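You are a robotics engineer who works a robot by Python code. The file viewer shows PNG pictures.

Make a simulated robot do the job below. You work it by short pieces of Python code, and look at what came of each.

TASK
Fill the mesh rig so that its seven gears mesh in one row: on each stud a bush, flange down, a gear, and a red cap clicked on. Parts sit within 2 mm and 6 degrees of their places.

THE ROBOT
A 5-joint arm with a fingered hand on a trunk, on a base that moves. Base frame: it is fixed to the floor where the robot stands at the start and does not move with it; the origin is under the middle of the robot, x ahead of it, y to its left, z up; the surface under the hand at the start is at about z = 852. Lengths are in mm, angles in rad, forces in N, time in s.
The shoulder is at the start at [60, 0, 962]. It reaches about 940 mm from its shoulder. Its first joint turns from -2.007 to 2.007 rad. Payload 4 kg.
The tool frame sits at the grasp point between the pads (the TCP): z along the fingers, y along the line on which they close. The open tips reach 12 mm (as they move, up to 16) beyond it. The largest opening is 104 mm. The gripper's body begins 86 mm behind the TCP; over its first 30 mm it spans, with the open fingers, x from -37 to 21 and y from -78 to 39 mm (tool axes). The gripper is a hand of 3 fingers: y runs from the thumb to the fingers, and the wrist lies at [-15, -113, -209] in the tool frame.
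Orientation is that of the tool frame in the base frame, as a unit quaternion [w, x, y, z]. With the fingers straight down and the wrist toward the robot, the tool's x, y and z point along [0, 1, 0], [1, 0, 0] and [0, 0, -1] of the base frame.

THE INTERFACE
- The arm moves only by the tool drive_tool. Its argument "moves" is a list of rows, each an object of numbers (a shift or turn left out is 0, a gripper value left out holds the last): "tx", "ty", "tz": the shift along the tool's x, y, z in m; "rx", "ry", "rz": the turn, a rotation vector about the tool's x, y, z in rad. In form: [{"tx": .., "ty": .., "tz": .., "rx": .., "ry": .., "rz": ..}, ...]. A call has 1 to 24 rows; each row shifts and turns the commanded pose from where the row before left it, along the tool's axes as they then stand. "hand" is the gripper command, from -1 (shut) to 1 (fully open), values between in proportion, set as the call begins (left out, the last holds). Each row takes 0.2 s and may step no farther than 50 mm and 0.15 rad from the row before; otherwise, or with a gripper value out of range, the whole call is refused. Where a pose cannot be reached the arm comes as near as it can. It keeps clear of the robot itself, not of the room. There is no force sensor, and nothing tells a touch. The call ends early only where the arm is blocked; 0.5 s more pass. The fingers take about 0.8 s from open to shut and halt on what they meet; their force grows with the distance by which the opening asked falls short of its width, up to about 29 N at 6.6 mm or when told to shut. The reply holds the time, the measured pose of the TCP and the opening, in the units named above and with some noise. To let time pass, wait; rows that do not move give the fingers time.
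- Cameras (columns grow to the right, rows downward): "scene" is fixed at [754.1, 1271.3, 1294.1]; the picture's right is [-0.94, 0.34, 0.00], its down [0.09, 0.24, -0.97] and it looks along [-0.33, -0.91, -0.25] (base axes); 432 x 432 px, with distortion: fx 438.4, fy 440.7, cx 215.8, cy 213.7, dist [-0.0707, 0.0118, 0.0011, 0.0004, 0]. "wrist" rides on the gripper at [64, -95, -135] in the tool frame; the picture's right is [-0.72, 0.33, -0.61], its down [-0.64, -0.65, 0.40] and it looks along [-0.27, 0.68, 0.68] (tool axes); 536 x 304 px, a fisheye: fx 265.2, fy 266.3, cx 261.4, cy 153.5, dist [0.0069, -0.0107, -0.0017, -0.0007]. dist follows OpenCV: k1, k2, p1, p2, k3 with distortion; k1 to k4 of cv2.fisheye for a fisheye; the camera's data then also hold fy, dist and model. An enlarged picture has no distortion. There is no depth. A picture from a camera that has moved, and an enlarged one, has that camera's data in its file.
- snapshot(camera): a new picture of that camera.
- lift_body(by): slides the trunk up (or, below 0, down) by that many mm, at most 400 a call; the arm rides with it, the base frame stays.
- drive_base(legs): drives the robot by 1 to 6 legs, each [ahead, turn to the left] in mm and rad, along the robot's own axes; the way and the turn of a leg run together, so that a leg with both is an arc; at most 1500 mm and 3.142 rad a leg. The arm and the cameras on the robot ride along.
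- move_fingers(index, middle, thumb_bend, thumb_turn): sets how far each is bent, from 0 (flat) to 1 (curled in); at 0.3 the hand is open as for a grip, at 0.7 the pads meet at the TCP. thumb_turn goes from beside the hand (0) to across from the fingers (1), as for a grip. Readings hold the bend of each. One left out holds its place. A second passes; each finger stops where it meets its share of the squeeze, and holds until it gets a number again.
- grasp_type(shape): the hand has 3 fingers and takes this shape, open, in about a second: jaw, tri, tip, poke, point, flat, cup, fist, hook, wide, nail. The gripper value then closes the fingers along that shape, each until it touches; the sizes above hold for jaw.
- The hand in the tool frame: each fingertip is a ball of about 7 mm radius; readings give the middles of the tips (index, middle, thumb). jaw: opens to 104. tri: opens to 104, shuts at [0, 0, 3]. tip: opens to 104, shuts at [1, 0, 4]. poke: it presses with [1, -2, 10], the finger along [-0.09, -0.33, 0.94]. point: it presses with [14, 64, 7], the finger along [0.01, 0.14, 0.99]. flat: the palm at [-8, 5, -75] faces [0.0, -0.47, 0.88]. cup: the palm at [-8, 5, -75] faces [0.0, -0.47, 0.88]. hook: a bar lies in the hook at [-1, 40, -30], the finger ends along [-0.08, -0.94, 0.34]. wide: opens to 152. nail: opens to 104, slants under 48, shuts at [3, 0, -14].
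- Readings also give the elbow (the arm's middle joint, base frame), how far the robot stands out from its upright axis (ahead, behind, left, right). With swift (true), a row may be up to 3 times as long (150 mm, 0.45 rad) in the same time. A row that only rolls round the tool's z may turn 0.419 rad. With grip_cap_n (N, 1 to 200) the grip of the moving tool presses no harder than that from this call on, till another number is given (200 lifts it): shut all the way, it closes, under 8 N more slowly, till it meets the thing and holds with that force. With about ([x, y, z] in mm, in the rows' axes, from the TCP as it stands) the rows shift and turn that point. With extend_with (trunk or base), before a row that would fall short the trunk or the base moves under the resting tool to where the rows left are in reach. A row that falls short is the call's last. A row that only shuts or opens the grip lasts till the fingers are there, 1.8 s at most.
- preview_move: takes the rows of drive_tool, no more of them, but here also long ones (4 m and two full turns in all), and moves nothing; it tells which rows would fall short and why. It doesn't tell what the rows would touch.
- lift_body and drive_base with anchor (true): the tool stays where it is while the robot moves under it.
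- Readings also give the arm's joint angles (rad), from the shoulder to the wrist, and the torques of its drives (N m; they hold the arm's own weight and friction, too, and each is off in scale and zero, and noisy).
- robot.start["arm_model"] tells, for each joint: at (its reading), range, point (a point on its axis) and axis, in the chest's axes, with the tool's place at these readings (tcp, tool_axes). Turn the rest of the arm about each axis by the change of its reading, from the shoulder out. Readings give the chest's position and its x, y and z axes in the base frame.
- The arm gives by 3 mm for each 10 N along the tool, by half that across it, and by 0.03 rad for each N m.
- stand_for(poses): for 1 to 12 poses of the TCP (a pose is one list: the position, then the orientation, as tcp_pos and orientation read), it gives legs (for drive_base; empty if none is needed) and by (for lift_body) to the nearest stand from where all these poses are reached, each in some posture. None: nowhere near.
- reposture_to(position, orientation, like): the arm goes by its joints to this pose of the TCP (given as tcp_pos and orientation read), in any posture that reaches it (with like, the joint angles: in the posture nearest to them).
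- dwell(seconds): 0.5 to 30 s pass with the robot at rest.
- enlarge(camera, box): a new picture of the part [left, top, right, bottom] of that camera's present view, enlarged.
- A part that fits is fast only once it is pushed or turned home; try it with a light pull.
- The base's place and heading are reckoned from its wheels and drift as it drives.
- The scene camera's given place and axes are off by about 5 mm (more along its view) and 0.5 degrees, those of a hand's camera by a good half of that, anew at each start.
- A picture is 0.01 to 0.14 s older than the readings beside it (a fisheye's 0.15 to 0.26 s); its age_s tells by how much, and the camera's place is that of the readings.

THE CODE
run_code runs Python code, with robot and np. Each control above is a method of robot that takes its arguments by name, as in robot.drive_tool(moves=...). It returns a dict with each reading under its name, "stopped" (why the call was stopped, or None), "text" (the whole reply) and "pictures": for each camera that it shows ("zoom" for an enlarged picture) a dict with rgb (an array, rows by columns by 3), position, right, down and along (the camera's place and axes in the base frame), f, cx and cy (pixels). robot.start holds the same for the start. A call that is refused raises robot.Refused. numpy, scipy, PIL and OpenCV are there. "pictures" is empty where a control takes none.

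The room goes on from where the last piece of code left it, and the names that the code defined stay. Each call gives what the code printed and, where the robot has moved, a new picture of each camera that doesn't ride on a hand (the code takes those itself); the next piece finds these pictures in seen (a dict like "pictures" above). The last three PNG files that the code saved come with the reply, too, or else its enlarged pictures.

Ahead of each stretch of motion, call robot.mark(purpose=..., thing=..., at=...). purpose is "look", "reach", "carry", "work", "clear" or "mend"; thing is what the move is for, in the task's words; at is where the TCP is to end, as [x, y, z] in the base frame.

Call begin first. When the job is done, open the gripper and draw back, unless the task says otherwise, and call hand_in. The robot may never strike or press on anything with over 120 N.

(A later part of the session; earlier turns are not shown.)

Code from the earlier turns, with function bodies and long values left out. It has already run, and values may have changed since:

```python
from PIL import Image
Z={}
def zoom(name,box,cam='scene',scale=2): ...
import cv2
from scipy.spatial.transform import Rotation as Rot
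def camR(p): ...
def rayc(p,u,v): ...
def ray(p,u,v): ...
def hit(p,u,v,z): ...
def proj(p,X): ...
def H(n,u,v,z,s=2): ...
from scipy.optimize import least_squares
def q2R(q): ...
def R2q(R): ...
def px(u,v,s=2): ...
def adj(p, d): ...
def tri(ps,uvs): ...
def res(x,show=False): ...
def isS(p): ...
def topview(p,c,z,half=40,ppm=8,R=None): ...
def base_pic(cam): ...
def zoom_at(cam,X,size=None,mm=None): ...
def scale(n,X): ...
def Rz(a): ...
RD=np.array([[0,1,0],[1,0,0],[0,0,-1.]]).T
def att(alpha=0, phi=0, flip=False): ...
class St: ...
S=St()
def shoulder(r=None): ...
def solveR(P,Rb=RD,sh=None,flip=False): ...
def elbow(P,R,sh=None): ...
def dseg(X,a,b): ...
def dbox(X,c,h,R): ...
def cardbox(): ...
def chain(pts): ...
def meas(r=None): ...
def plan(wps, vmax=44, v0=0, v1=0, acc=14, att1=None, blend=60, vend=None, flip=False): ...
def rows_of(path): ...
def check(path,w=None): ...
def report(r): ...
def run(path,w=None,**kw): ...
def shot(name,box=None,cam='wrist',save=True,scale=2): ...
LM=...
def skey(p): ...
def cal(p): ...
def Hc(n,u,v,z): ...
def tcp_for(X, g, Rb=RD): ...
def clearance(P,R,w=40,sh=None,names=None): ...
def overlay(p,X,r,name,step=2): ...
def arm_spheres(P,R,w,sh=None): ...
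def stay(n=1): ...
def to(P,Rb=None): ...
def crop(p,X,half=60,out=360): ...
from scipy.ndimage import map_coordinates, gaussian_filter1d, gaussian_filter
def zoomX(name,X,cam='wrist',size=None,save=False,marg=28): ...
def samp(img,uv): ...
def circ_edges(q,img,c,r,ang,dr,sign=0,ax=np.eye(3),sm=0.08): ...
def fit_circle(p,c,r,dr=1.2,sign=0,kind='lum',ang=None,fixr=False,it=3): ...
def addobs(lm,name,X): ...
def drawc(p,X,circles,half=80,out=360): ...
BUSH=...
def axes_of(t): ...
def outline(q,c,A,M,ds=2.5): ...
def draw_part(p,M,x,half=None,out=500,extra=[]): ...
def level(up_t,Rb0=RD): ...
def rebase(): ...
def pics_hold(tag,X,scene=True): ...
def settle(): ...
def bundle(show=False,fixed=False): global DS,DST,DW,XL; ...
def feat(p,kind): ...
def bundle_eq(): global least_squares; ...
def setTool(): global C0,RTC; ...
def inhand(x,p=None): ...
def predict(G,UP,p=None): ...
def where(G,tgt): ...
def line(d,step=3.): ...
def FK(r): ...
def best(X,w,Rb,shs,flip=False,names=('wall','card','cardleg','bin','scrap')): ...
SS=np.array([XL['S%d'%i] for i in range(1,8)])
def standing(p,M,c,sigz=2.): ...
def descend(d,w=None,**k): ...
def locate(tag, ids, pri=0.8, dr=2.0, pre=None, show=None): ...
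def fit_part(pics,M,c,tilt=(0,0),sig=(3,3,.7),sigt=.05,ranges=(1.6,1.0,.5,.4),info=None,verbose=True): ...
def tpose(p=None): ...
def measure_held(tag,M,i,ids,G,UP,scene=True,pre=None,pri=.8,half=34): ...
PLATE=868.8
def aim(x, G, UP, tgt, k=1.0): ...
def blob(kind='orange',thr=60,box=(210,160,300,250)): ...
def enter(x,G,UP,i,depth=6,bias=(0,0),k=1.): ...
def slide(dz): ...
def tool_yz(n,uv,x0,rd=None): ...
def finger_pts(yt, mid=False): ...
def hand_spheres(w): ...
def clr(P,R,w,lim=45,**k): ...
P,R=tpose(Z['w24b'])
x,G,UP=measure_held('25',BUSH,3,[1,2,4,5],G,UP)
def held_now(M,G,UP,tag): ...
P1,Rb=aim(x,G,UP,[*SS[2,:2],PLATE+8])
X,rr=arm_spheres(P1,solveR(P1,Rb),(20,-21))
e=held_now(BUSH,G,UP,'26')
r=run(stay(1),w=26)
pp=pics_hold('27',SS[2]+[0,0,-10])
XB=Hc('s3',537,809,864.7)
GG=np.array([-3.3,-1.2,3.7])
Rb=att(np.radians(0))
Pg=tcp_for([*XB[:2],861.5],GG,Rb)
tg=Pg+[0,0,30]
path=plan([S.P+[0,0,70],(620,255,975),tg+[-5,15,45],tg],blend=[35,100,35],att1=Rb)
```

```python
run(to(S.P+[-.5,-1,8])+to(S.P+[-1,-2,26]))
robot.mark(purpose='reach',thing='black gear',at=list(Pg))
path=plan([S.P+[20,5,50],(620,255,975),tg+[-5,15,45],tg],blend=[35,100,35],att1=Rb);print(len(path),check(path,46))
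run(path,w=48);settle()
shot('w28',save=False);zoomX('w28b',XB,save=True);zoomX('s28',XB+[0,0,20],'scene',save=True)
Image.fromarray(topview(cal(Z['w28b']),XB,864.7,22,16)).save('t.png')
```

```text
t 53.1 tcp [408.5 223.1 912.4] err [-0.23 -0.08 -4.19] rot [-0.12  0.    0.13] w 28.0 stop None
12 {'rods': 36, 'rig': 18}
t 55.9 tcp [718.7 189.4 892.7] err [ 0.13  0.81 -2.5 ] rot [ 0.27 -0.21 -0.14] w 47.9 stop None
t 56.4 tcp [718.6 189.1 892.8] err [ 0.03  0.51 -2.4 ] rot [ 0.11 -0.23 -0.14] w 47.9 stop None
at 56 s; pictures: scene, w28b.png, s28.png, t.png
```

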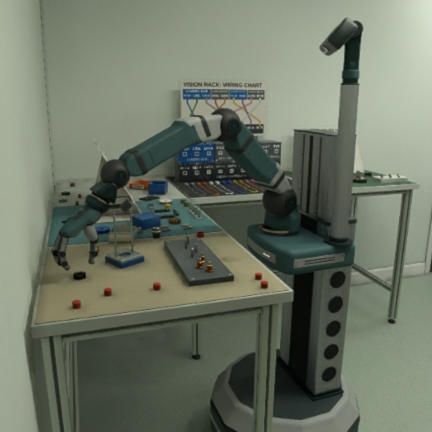

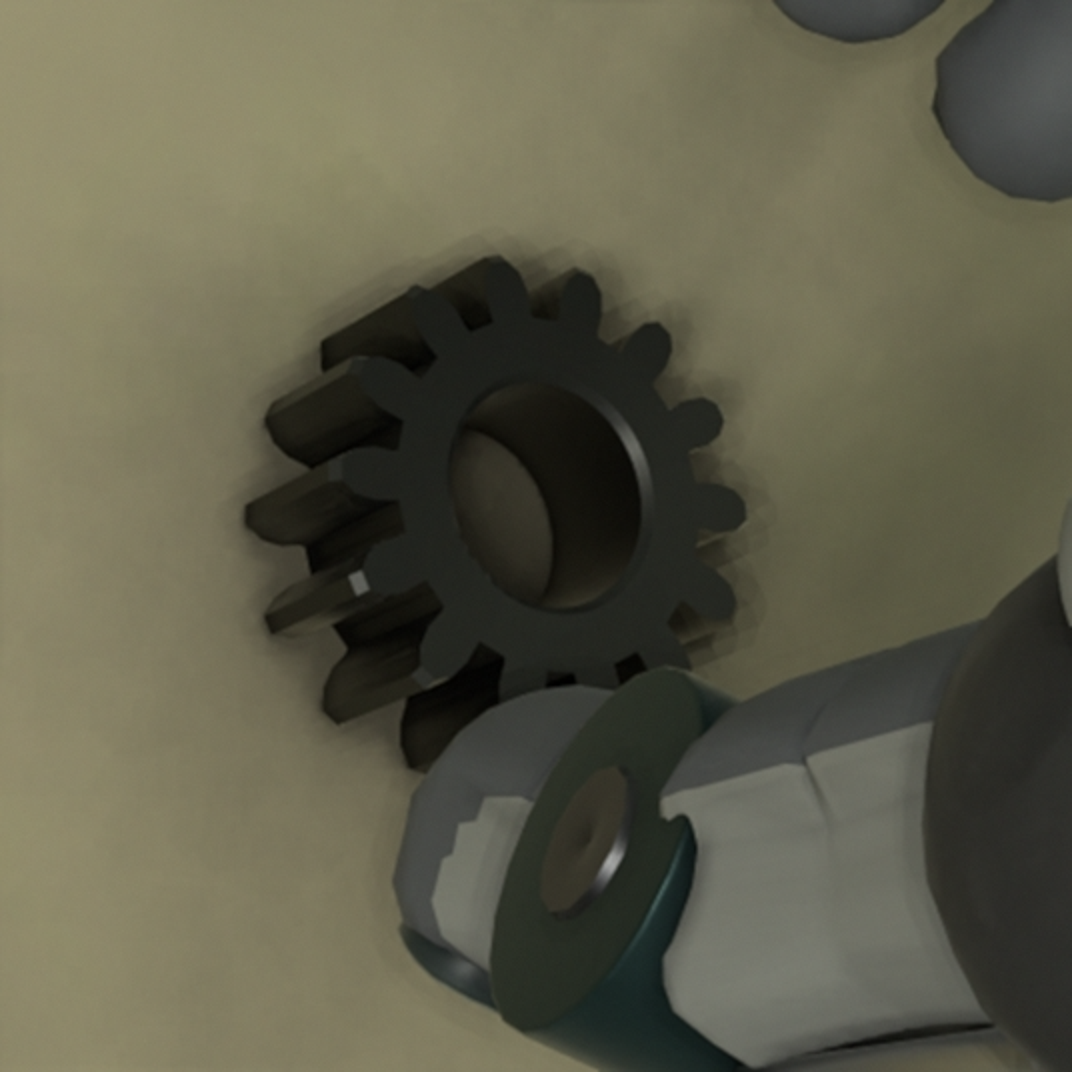

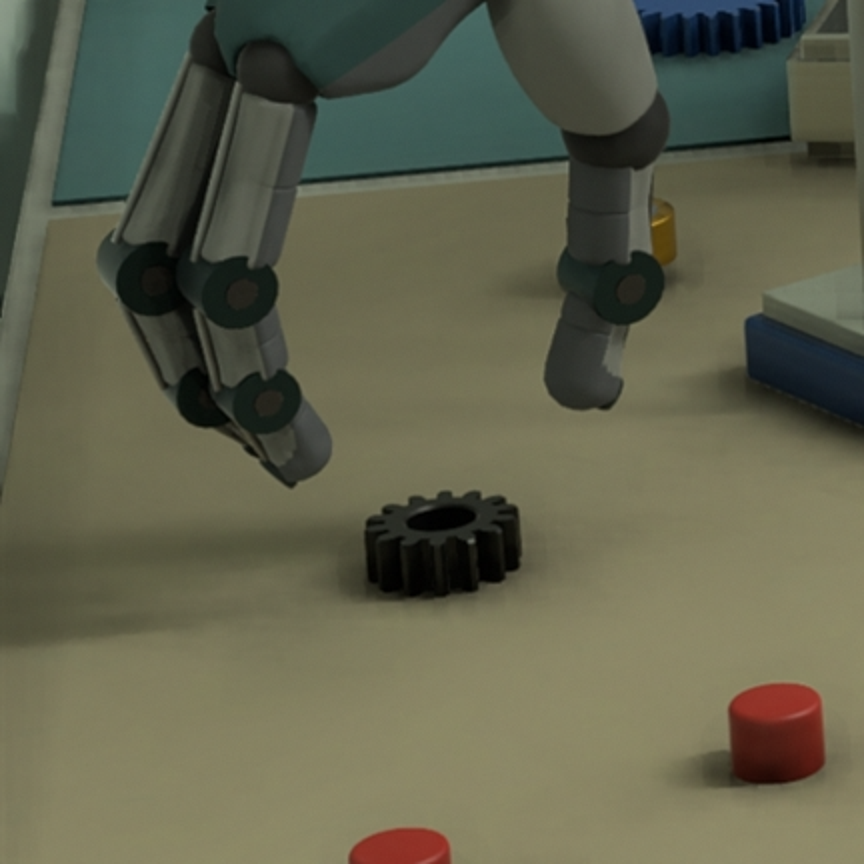

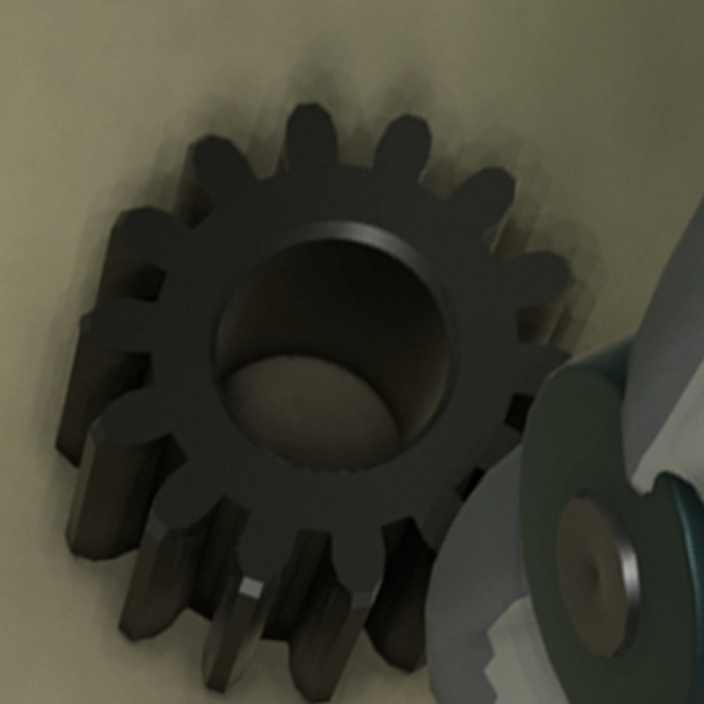

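```python
GH=12.
def tooth_half(N,r,t=3.05):
    rb=N*np.cos(np.radians(20));inv=lambda a:np.tan(a)-a
    return t/(2*N)+inv(np.radians(20))-inv(np.arccos(np.minimum(1,rb/np.maximum(r,rb))))
def gear_pts(N,t=3.05):
    L=[];Nn=[]
    for k in range(N):
        a0=2*np.pi*k/N
        for s in(-1,1):
            for r in(N-1.6,N-.8,N,N+.7):
                p=lambda r:np.array([r*np.cos(a0+s*tooth_half(N,r,t)),r*np.sin(a0+s*tooth_half(N,r,t)),0]);tg=p(r+.05)-p(r-.05);tg/=np.linalg.norm(tg)
                L.append(p(r));Nn.append(s*np.array([-tg[1],tg[0],0]))
        a=a0+np.pi/N;e=np.array([np.cos(a),np.sin(a),0]);L.append(e*(N-2.5));Nn.append(e)
    for a in np.linspace(0,2*np.pi,48,endpoint=False):
        e=np.array([np.cos(a),np.sin(a),0]);L.append(e*RBORE);Nn.append(-e)
    return np.array(L),np.array(Nn)
RBORE=7.75
def gA(x): return axes_of(x[3:5])@Rz(x[5])
def gear_phase(p,N,c,tilt=(0,0)):
    q=cal(p);img=p['rgb'].astype(float);A=axes_of(tilt);a=np.linspace(0,2*np.pi,720,endpoint=False);D=np.c_[np.cos(a),np.sin(a),0*a]@A.T
    col=np.median(samp(img,proj(q,np.array(c)+D*(8.2+N-2.9)/2)),0)
    d=np.mean([np.exp(-np.sum((samp(img,proj(q,np.array(c)+D*r))-col)**2,1)/(2*(4+.06*col.mean())**2)) for r in(N-1,N-.3,N+.4)],0)
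    sp=np.array([np.sum(d*np.exp(1j*n*a)) for n in range(10,34)])/720;z=sp[N-10]
    return np.angle(z)/N,col,10+int(np.abs(sp).argmax()),abs(z)
def fit_gear(pics,N,c,tilt=(0,0),ph=None,sig=(3,3,1),sigt=.04,ranges=(1.2,.8,.5,.4),verbose=True,bore=True):
    # x: centre of the TOP face, tilt, phase (angle of a tooth from +x)
    ph0,col,nn,amp=gear_phase(pics[0],N,c,tilt);x=np.r_[c,tilt,ph0 if ph is None else ph];x0=x.copy();L0,N0=gear_pts(N)
    if not bore: L0,N0=L0[:-48],N0[:-48]
    for rg in ranges:
        dat=[];A=gA(x)
        for p in pics:
            q=cal(p);img=p['rgb'].astype(float);col=gear_phase(p,N,x[:3],x[3:5])[1];tol=7+.11*col.mean()
            tt=np.arange(-rg-.35,rg+.351,.05);X=x[:3]+(L0[:,None,:]+N0[:,None,:]*tt[None,:,None])@A.T;uv=proj(q,X.reshape(-1,3)).reshape(len(L0),-1,2)
            pr=samp(img,uv);dist=np.linalg.norm(pr-col,axis=2);dist=np.minimum(dist,2.5*tol);g=gaussian_filter1d(dist,2,axis=1,order=1,mode='nearest');g[:,:7]=0;g[:,-7:]=0
            j=np.clip(g.argmax(1),7,len(tt)-8);i=np.arange(len(j));h,w=img.shape[:2]
            ok=(dist[i,j-7]<tol)&(dist[i,j+7]>dist[i,j-7]+.6*tol)&(j>7)&(j<len(tt)-8)&(uv[i,j,0]>2)&(uv[i,j,0]<w-3)&(uv[i,j,1]>2)&(uv[i,j,1]<h-3)
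            Xe=X[i,j][ok];o=q['position'];dat.append((o,Xe-o,L0[ok],N0[ok]))
        def f(x):
            A=gA(x);r=[]
            for o,d,L,Nn in dat:
                ol=(o-x[:3])@A;dl=d@A;E=ol-dl*(ol[2]/dl[:,2])[:,None];r.append((np.sum((E-L)*Nn,1)-x[6])/.12)
            r=np.concatenate(r);r=np.sign(r)*np.sqrt(np.log1p(r*r))*.6
            return np.r_[r,(x[:3]-x0[:3])/sig,(x[3:5]-x0[3:5])/sigt,x[6]/.15]
        s=least_squares(f,np.r_[x[:6],0],x_scale=[1,1,1,.05,.05,.05,1]);x=s.x[:6]
    if verbose: print('gear',x[:3],'tilt',x[3:5]*57.3,'phase',round(np.degrees(x[5])%(360/N),2),'teeth',nn,'n',[len(d[2]) for d in dat],'of',len(L0),'grow',round(s.x[6],2),'sd',np.sqrt(np.diag(np.linalg.inv(s.jac.T@s.jac)))[:6]*[1,1,1,57.3,57.3,57.3],'cost',round(s.cost,1))
    return x
def draw_gear(p,N,x,out=600,extra=[],half=None):
    q=cal(p);A=gA(x);k=q['f']/((x[:3]-q['position'])@camR(q))[2];half=(half or N+9)*k;im=drawc(p,x[:3],extra,half,out);u,v=proj(q,x[:3])[0];kk=out/(2*half);L,_=gear_pts(N)
    a=2*np.pi*np.arange(N)/N;Lb=np.c_[(N+2)*np.cos(a),(N+2)*np.sin(a),np.full(N,-GH+.5)]
    for pts,col in((L,(0,255,0)),(Lb,(255,0,255))):
        for uu,vv in proj(q,x[:3]+pts@A.T): cv2.circle(im,(int(round(((uu-u)*kk+out/2)*16)),int(round(((vv-v)*kk+out/2)*16))),14,col,-1,cv2.LINE_AA,4)
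    return im
c=Hc('w28b',552,497,864.7);xg=fit_gear([Z['w28b']],14,c,sig=(3,3,3),sigt=.002)
Image.fromarray(draw_gear(Z['w28b'],14,xg,900)).save('t.png');print(inhand(xg[:5],Z['w28b']))
for nm,N,n in[('gold',21,'g'),('white',28,'g'),('blue',26,'r')]: print(nm,gear_phase(Z[n],N,Hc(n,*[o for o in LM[nm] if o[0]==n][0][1:],XL[nm][2])))
```

```text
gear [718.19 186.26 865.14] tilt [-0.    0.01] phase 6.49 teeth 14 n [122] of 174 grow -0.04 sd [0.42 0.15 0.62 0.11 0.11 0.13] cost 9.5
(array([-3.14, -1.78, 27.81]), array([ 0.  ,  0.01, -1.  ]))
gold (np.float64(0.1135944300226386), array([156.91, 123.18,  36.48]), 21, np.float64(0.04570325470091632))
white (np.float64(0.010661836924109705), array([185.63, 186.16, 167.92]), 28, np.float64(0.047936544352192086))
blue (np.float64(0.0947093646817502), array([ 41.88,  70.56, 110.83]), 26, np.float64(0.25102365009236016))
at 56 s; pictures: t.png
```

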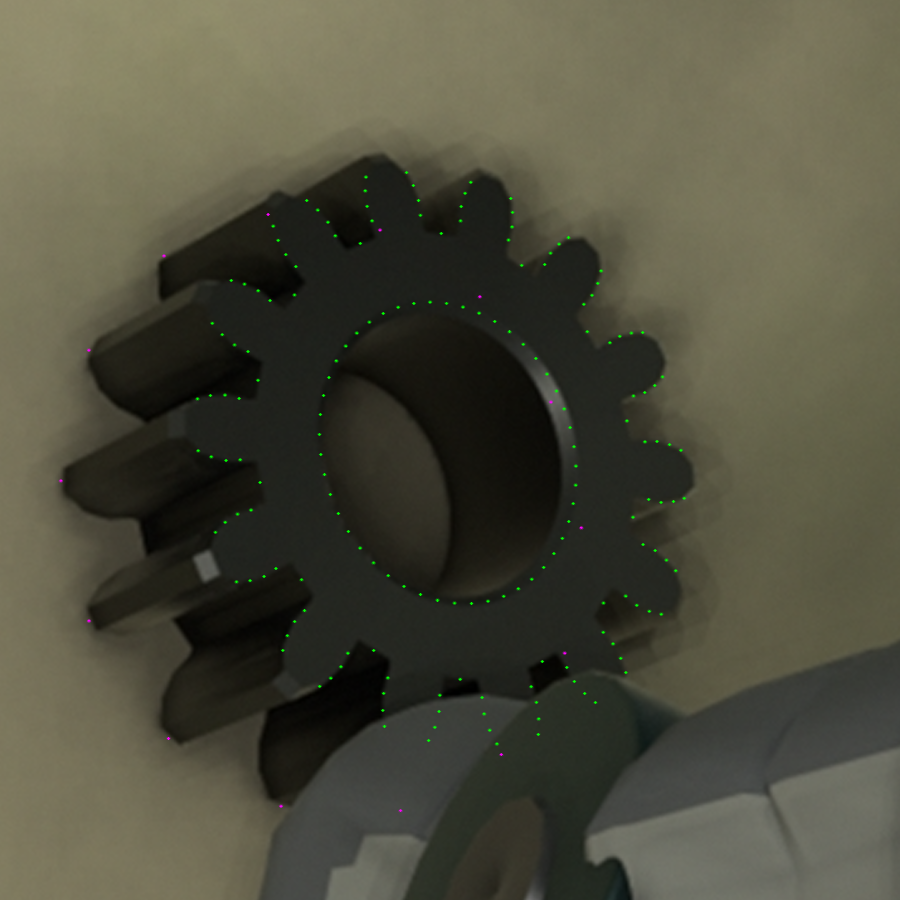

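```python
descend([-.3,0,-26.6])
r=run(stay(1),w=0,grip_cap_n=10);S.w=30;print(r['bend'],r['fingertips'])
def gear_inhand(x,p=None):
    P,R=tpose(p);return R.T@(x[:3]-P),R.T@gA(x)
def gear_predict(G,A,p=None):
    P,R=tpose(p);M=R@A;u=M[:,2];t=np.array([-u[1],u[0]]);B=axes_of(t).T@M;return P+R@G,t,np.arctan2(B[1,0],B[0,0])
GBOX=[200,150,310,260]
shot('w29',save=False);p=shot('w29b',GBOX,save=False);P,R=tpose(p)
x=fit_gear([p],14,P+R@[-3.2,-1.8,1.2],sig=(3,3,1.5));Gg,Ag=gear_inhand(x,p);print(Gg,Ag[:,2])
Image.fromarray(draw_gear(p,14,x,800,half=30)).save('t.png')
```

```text
t 57.8 tcp [716.2 189.2 866.2] err [-2.07  0.61 -2.4 ] rot [ 0.11 -0.23 -0.15] w 47.9 stop None
t 59.6 tcp [716.6 189.9 867.9] err [-1.67  1.31 -0.7 ] rot [ 0.11 -0.23 -0.15] w 24.8 stop None
[0.62, 0.62, 0.6, 1.0] [[5.9, 18.4, 3.5], [-11.2, 18.6, 3.9], [0.7, -20.1, 3.0]]
gear [717.07 186.23 865.14] tilt [-0.05 -1.12] phase 22.61 teeth 14 n [51] of 174 grow -0.03 sd [0.75 0.28 0.92 0.84 0.81 0.5 ] cost 4.5
[-2.3  -1.29  1.68] [ 0.01 -0.01 -1.  ]
at 60 s; pictures: scene, t.png
```

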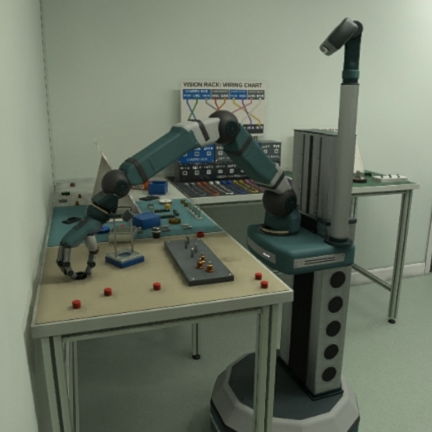

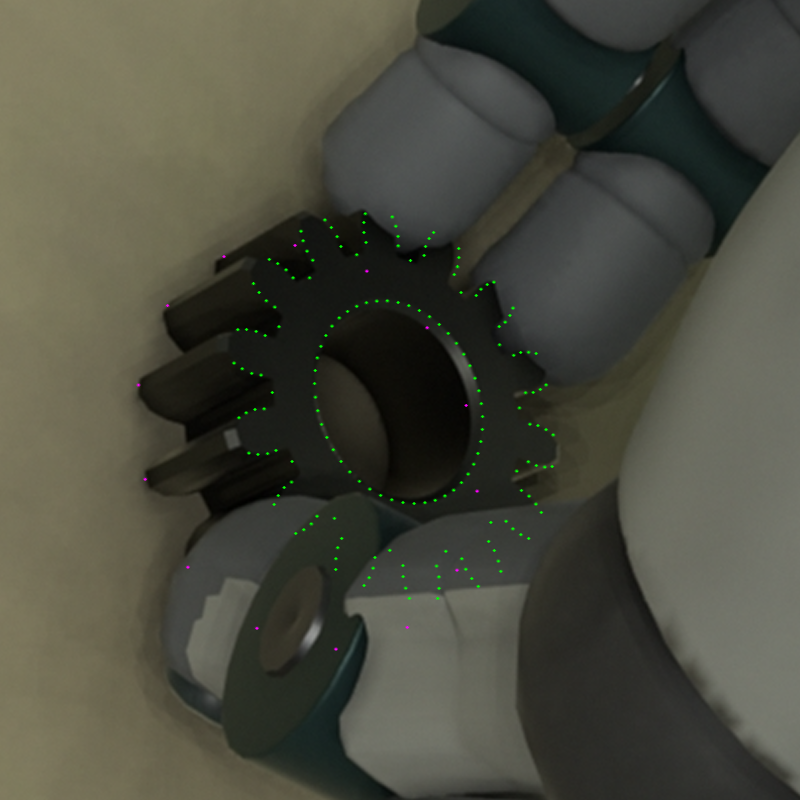

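```python
Rb=RD;tg=tcp_for([*SS[1,:2],911],Gg,Rb)-[-.5,1.5,-2]
robot.mark(purpose='carry',thing='black gear',at=list(tg-[0,0,27]))
path=plan([S.P+[-4,8,75],(620,255,975),tg+[15,0,45],tg],blend=[35,100,30],att1=Rb);print(len(path),check(path))
assert min(check(path).values())>7
run(path);r=settle();print(r['fingertips'])
def measure_gear(tag,N,i,ids,G,A,pre=None,pri=.8,sigz=.7,box=None):
    info,d=locate(tag,ids,pre=pre,pri=pri);p=shot('w'+tag+'b',box or [200-N+14,150-N+14,310+N-14,260+N-14],save=False);c,t,ph=gear_predict(G,A)
    x=fit_gear([p],N,c,t,sig=(3,3,sigz),ranges=(1.5,1.,.6,.4));g,a=gear_inhand(x);print('in hand',g,a[:,2],'turned',round((np.degrees(x[5]-ph)+180/N)%(360/N)-180/N,2),'offset of bottom',x[:3]-gA(x)[:,2]*GH-SS[i-1])
    s=zoomX('s'+tag,SS[i-1]+[0,0,10],'scene');ex=[(SS[i-1],4),(SS[i-1]-[0,0,8.9],7)]
    Image.fromarray(np.hstack([draw_gear(q,N,x,700,ex,half=N+16) for q in(p,s)])).save('t.png');return x,g,a
x,Gg,Ag=measure_gear('30',14,2,[1,3,4],Gg,Ag)
```

```text
12 {'rods': 27, 'rig': 19}
t 62.5 tcp [422.4 257.4 914.2] err [-1.3   1.39 -0.48] rot [ 0.4  -0.22 -0.07] w 0.0 stop None
t 63.2 tcp [422.4 257.6 914.5] err [-1.3   1.59 -0.18] rot [ 0.3  -0.16  0.09] w 0.0 stop None
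[[5.3, 3.6, 5.2], [-10.6, 1.9, 3.0], [-0.8, -4.1, 2.4]]
 stud 1 [0.56 0.69 0.  ] 3.99 0.03 True
 stud 3 [0.66 0.92 0.  ] 4.0 0.03 True
 stud 4 [0.58 0.92 0.  ] 4.01 0.02 True
 camera shift [-0.77 -0.79  0.26]
gear [422.63 255.19 912.34] tilt [ 1.49 -2.12] phase 18.37 teeth 15 n [12] of 174 grow 0.05 sd [0.59 0.1  0.66 1.51 1.67 0.55] cost 1.0
in hand [-2.5  -1.33  1.67] [ 0.   -0.04 -1.  ] turned 2.83 offset of bottom [-0.32  0.62  7.07]
at 63 s; pictures: scene, t.png
```

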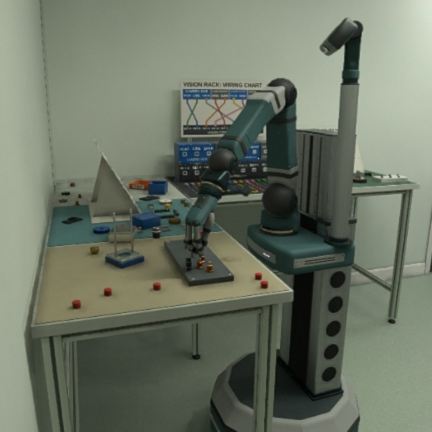

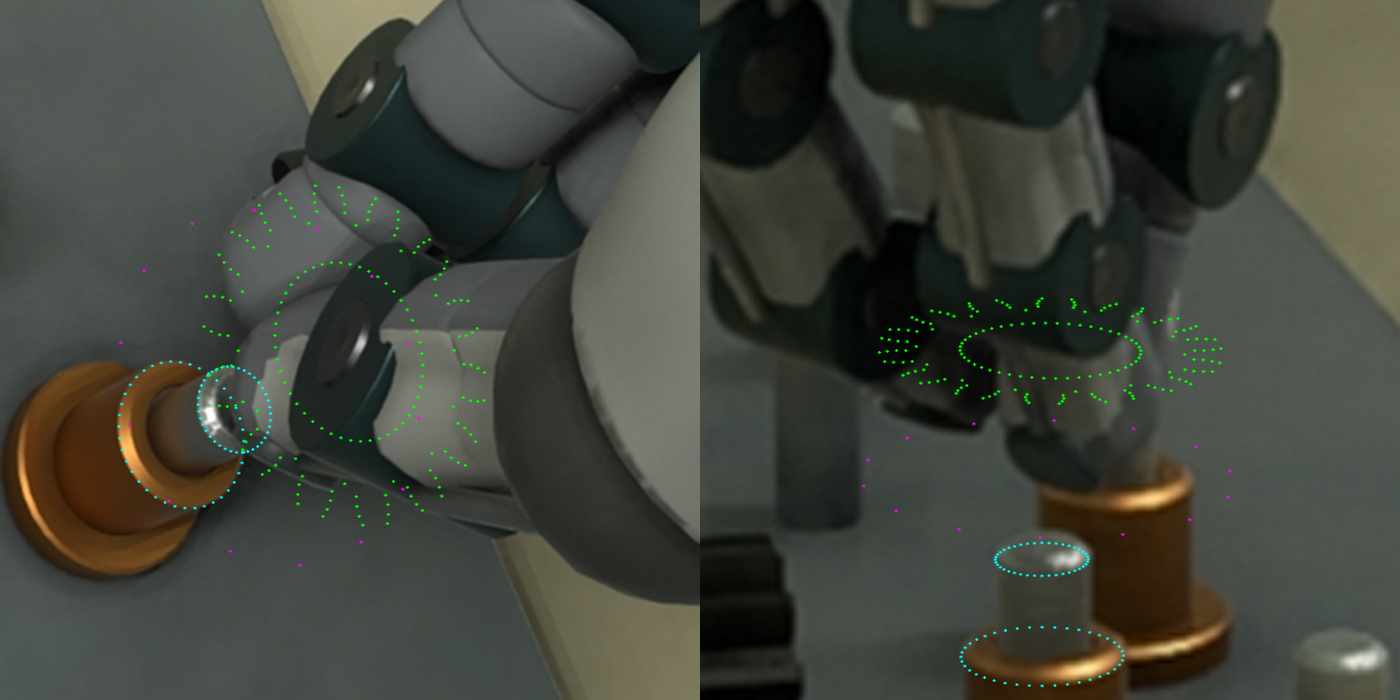

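```python
shot('s31',[160,225,232,297],'scene');shot('w31',[120,100,330,304]);shot('s32',[30,180,300,340],'scene')
```

```text
at 63 s; pictures: s31.png, w31.png, s32.png
```

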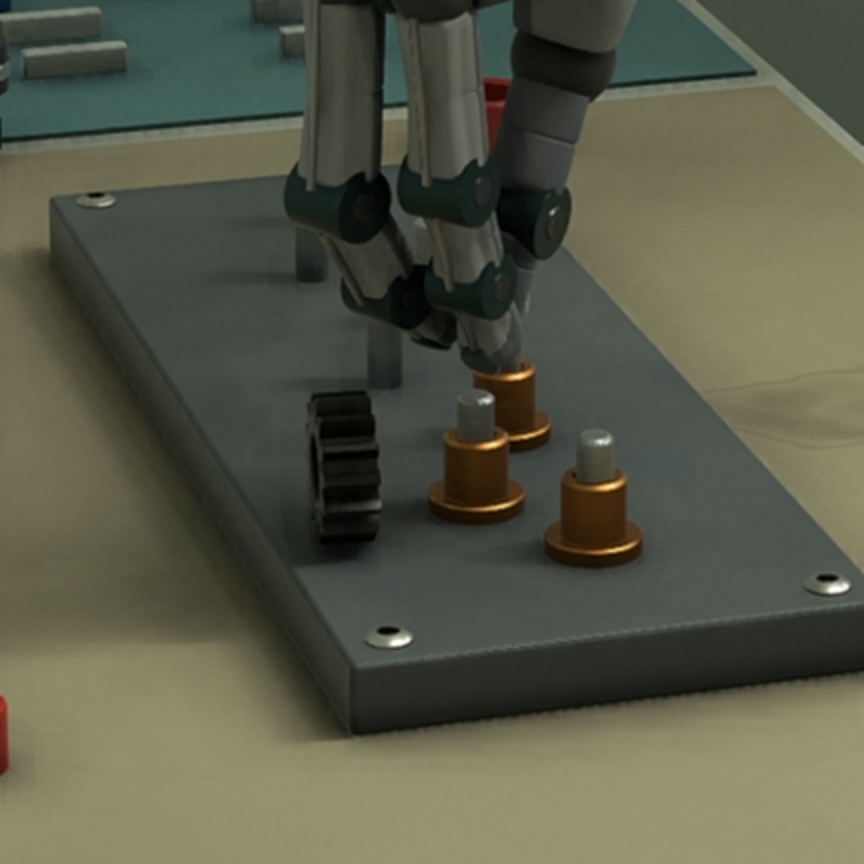

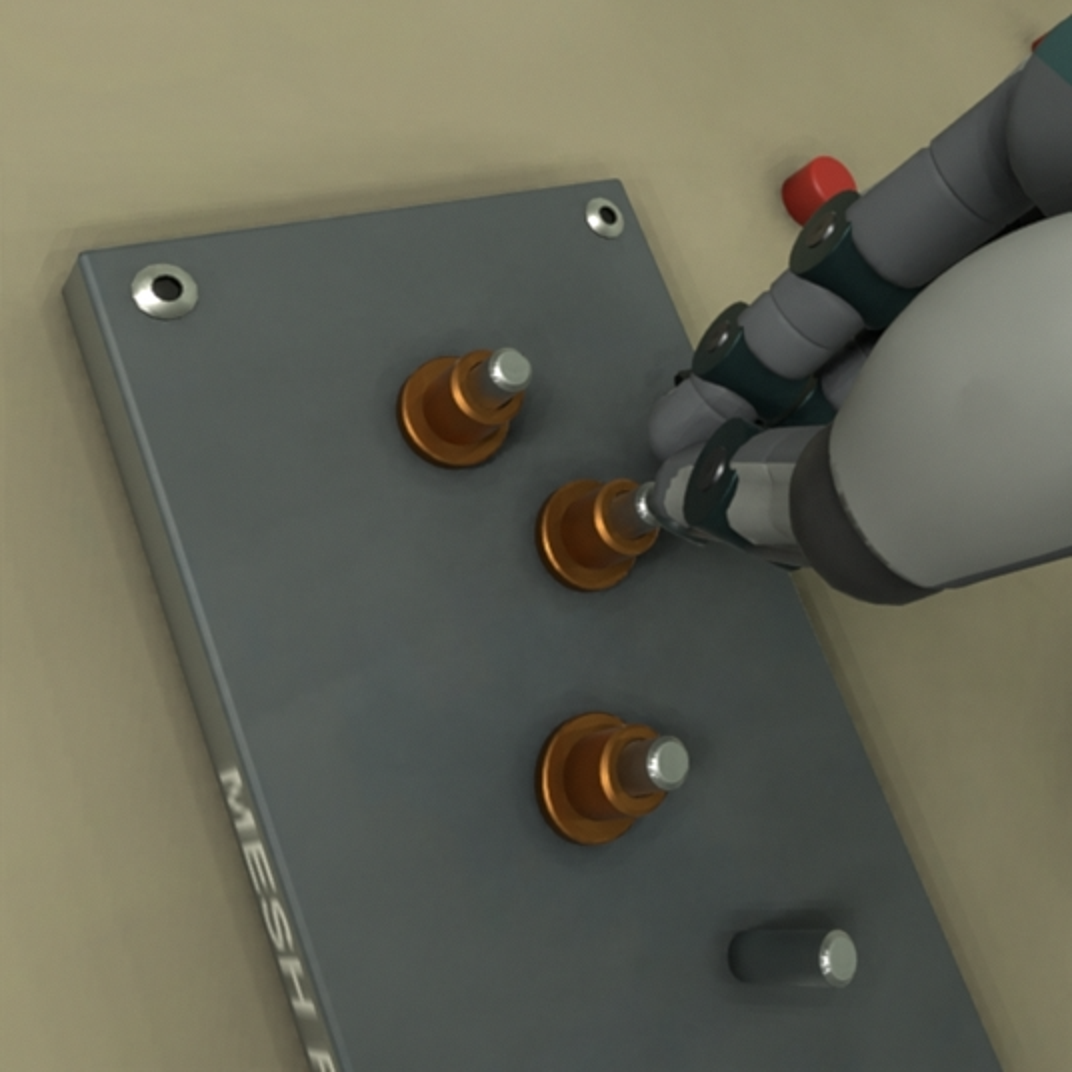

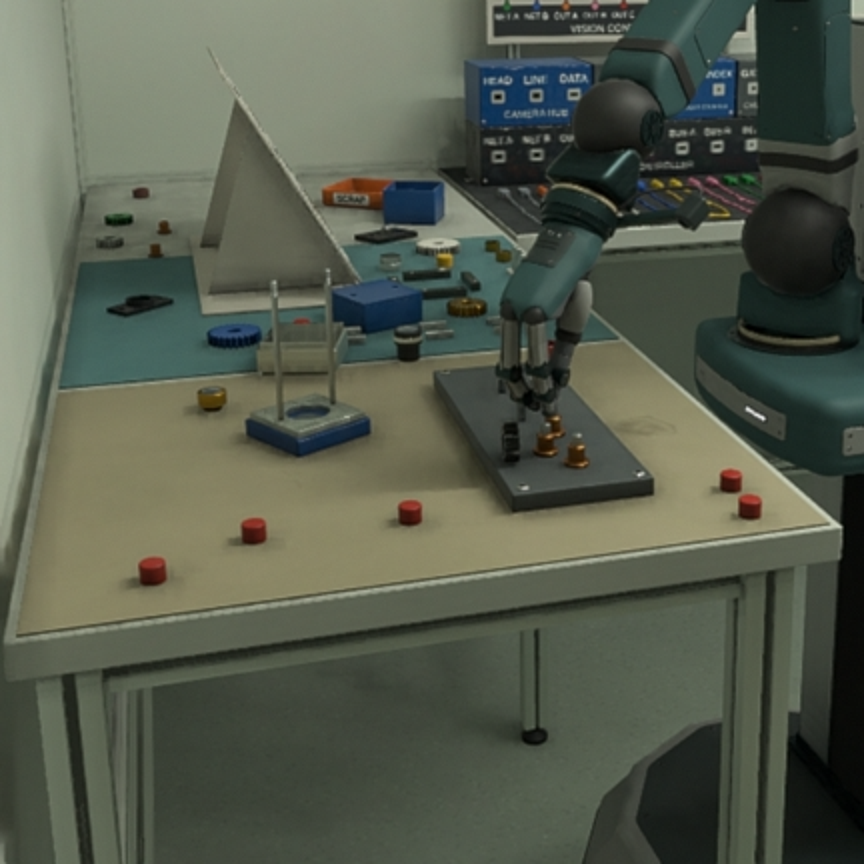

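```python
P,R=tpose(Z['w3']);Z['w2b']['rd']=Z['w3']['rd']
for a,b in[((234,403),(626,120)),((459,376),(395,755))]:
    X=tri([cal(Z['s3']),cal(Z['w2b'])],[px(*a),px(*b)]);print('tip in my tool frame',R.T@(X-P))
XE=Hc('s31',343.5,468,884.4);print(XE)
for ph in(-35,-30,-25,25,30):
    Rb=att(0,np.radians(ph));R=solveR(XE,Rb);print(ph,np.degrees(np.arctan2(R[1,1],R[0,1])),R[:,2])
```

```text
tip in my tool frame [ 4.39 24.48  3.86]
tip in my tool frame [  0.41 -28.25   2.74]
[454.73 261.62 884.4 ]
-35 72.8625911889594 [ 0.55 -0.17 -0.82]
-30 68.73999340405474 [ 0.47 -0.18 -0.87]
-25 63.992362755970916 [ 0.38 -0.19 -0.91]
25 0.17503942498437772 [-0.    0.42 -0.91]
30 -4.32084801119061 [ 0.04  0.5  -0.87]
at 63 s; pictures: none, as the robot has not moved
```

```python
Rb=att(0,np.radians(28));GE=np.array([-2.6,-1.2,3.3+10.5])
Pg=tcp_for(XE,GE,Rb);tg=Pg+[0,-6,30];print(Pg,clr(Pg,solveR(Pg,Rb),19))
robot.mark(purpose='mend',thing='black gear',at=list(Pg))
path=plan([S.P+[3,-3,32],tg+[-3,0,14],tg],blend=14,att1=Rb,acc=8);print(len(path),check(path,19),[p[0] for p in path])
print(robot.preview_move(moves=rows_of(path))['text'])
run(path,w=20);settle()
A,d=locate('33',[1,2,3]);zoomX('w33b',XE,save=True);zoomX('s33',XE+[0,0,10],'scene',save=True)
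```

```text
[455.7  257.38 897.81] {'rig': 3}
8 {'rig': 20} [array([424.25, 255.46, 920.57]), array([425.23, 254.48, 931.03]), array([426.76, 253.7 , 938.61]), array([431.32, 252.91, 943.62]), array([438.33, 252.29, 944.43]), array([446.41, 251.79, 941.93]), array([454.05, 251.41, 933.5 ]), array([455.7 , 251.38, 927.81])]
every row is in reach
fingertips at the last pose, as now bent (base frame): [[459.0, 260.0, 926.0], [456.0, 244.0, 919.0], [451.0, 253.0, 924.0]]
t 65.3 tcp [455.2 252.2 925.6] err [-0.5   0.82 -2.21] rot [ 0.17 -0.11  0.14] w 20.4 stop None
t 65.8 tcp [455.2 251.9 925.7] err [-0.5   0.52 -2.11] rot [ 0.24 -0.19  0.12] w 20.4 stop None
 stud 1 [-1.17 -0.06  0.  ] 3.97 0.02 True
 stud 2 [-1.22  0.15  0.  ] 3.98 0.02 True
 stud 3 [-0.95  0.38  0.  ] 3.97 0.02 True
 camera shift [ 0.82 -0.17  0.92]
at 66 s; pictures: scene, w33b.png, s33.png
```

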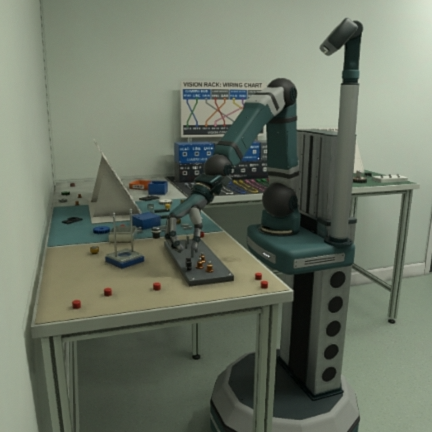

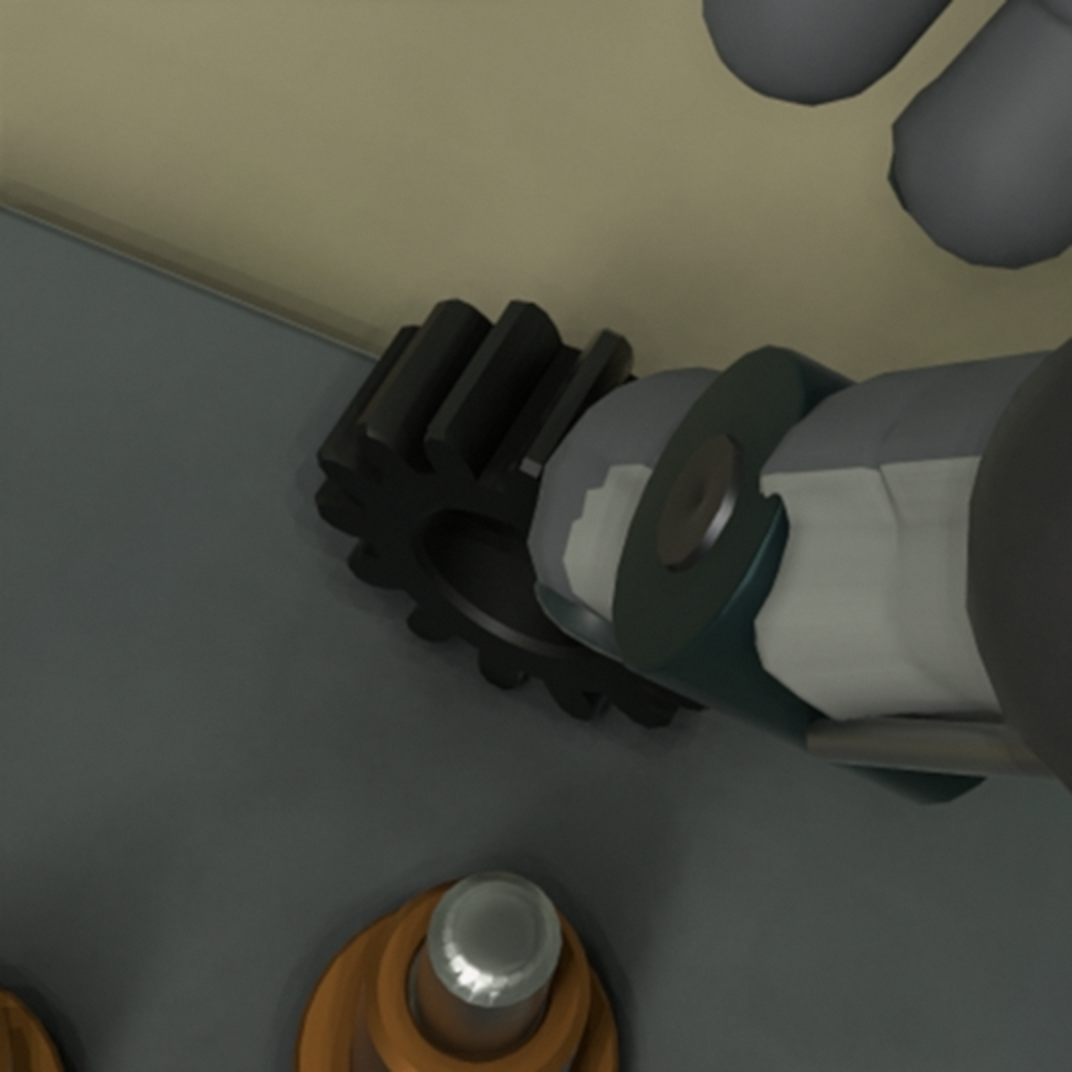

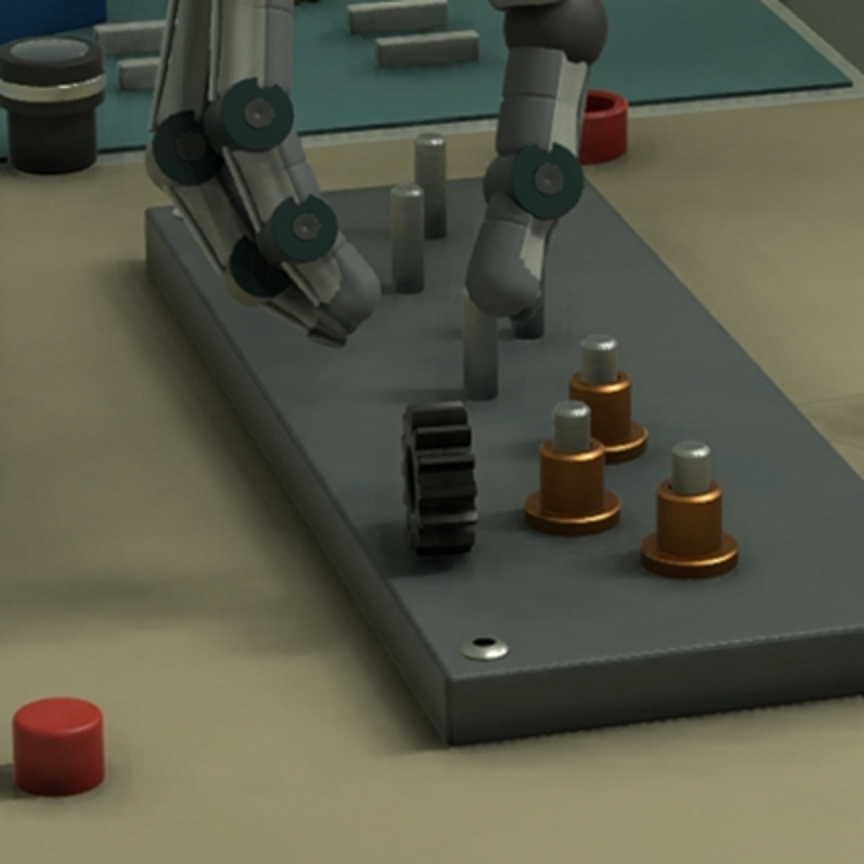

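```python
def standing_overlay(c,az):
    n=np.array([np.cos(az),np.sin(az),0]);ax=np.array([[-n[1],n[0],0],[0,0,1],n]).T
    ci=[(c-6*n,16,ax),(c-6*n,7.75,ax),(c+6*n,16,ax)]
    return np.hstack([drawc(Z['w33b'],c,ci,170,700),drawc(Z['s33'],c,ci,55,700)])
Image.fromarray(standing_overlay(XE,np.radians(-9))).save('t.png')
P,R=tpose();print(P,R.T@(XE-P))
```

```text
[456.82 251.61 926.18] [-10.93  -2.84  41.51]
at 66 s; pictures: t.png
```

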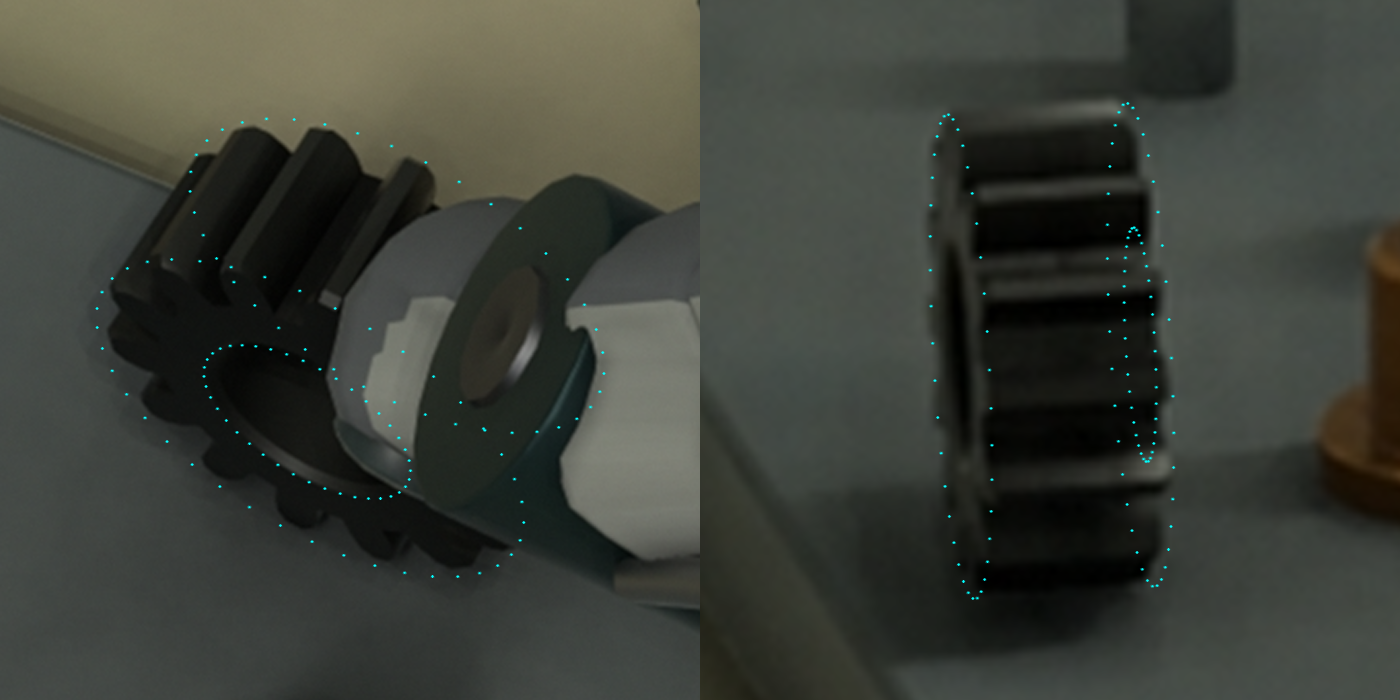

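```python
P,R=tpose();d=XE-(P+R@np.array([-2.6,-1.8,13.3]));print(d)
descend(d)
r=run(stay(1),w=0,grip_cap_n=10);S.w=12;print(r['bend'],r['fingertips'])
a=shot('w34b',GBOX,save=False);b=zoomX('s34',XE+[0,0,10],'scene');Image.fromarray(np.hstack([a['rgb'],cv2.resize(b['rgb'],(536,536))])).save('t.png')
```

```text
[ -0.59   5.95 -28.81]
t 67.1 tcp [455.  257.3 898.1] err [-0.11 -0.03 -0.89] rot [ 0.33 -0.11  0.13] w 20.4 stop None
t 68.2 tcp [455.  257.1 898.3] err [-0.11 -0.23 -0.69] rot [ 0.33 -0.11  0.13] w 9.4 stop None
[0.66, 0.68, 0.67, 1.0] [[6.0, 10.8, 4.3], [-10.7, 9.6, 4.0], [-0.1, -10.3, 3.0]]
at 68 s; pictures: scene, t.png
```

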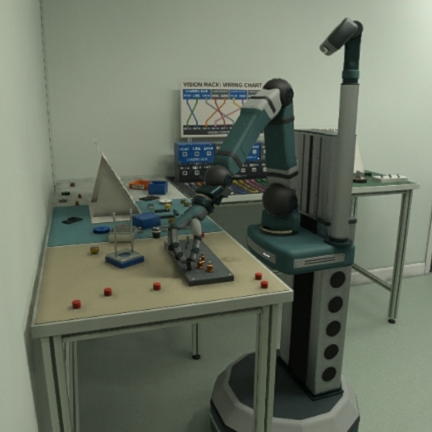

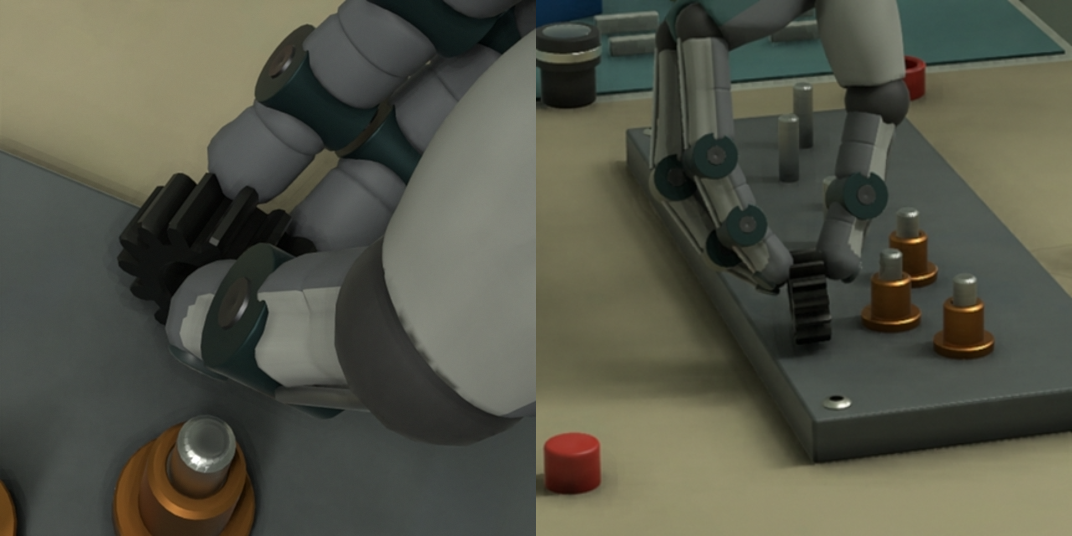

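```python
Rb=att(np.radians(-1.5));XD=np.array([570,235,852.7+16+2.5]);tg=tcp_for(XD,[-2.6,0,13.5],Rb)-[-1,.5,-1.8]
robot.mark(purpose='mend',thing='black gear',at=list(tg))
path=plan([S.P+[4,0,32],tg+[-6,0,42],tg],blend=25,att1=Rb,acc=9,vmax=30);print(len(path),check(path))
r=run(path);print(r['fingertips'])
shot('w35',save=False);a=shot('w35b',GBOX,save=False);b=zoomX('s35',XD,'scene');Image.fromarray(np.hstack([a['rgb'],drawc(b,XD,[([*XD[:2],852.7],8)],90,536)])).save('t.png')
```

```text
10 {'rig': 10}
t 70.6 tcp [568.9 238.1 887.1] err [-0.74  1.36  0.6 ] rot [ 0.21 -0.11  0.07] w 8.1 stop None
[[6.4, 11.8, 3.1], [-9.7, 9.5, 3.9], [-0.1, -10.3, 3.0]]
at 71 s; pictures: scene, t.png
```

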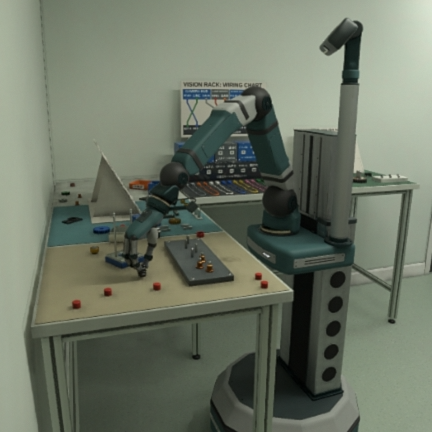

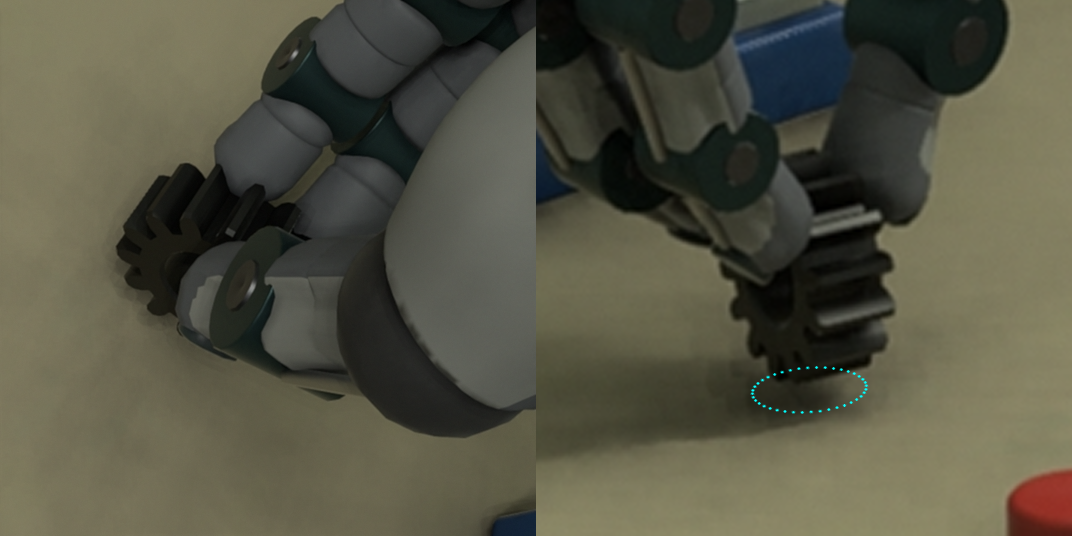

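```python
run(to(S.P+[0,0,-2.5])+to(S.P+[0,0,-3.6]))
y=S.R[:,1].copy();y[2]=0;y/=np.linalg.norm(y);P=S.P.copy()
r=run(sum([to(P+y*s+[0,0,h]) for s,h in[(3,0),(11,0),(18,0),(23,0),(27,0),(30,0),(33,0),(35,1),(36,4)]],[]),w=48)
settle();shot('w36',save=False);a=shot('w36b',[180,150,330,300],save=False);b=zoomX('s36',XD+y*20,'scene');Image.fromarray(np.hstack([a['rgb'],cv2.resize(b['rgb'],(536,536))])).save('t.png')
```

```text
t 71.3 tcp [568.3 238.5 882. ] err [-1.34  1.76 -0.9 ] rot [ 0.21 -0.11 -0.1 ] w 8.1 stop None
t 73.6 tcp [602.9 251.3 885.4] err [ 0.21  0.28 -1.5 ] rot [ 0.21 -0.11 -0.1 ] w 47.4 stop None
t 74.1 tcp [602.9 251.2 885.5] err [ 0.21  0.18 -1.4 ] rot [ 0.21 -0.11 -0.1 ] w 47.4 stop None
at 74 s; pictures: scene, t.png
```

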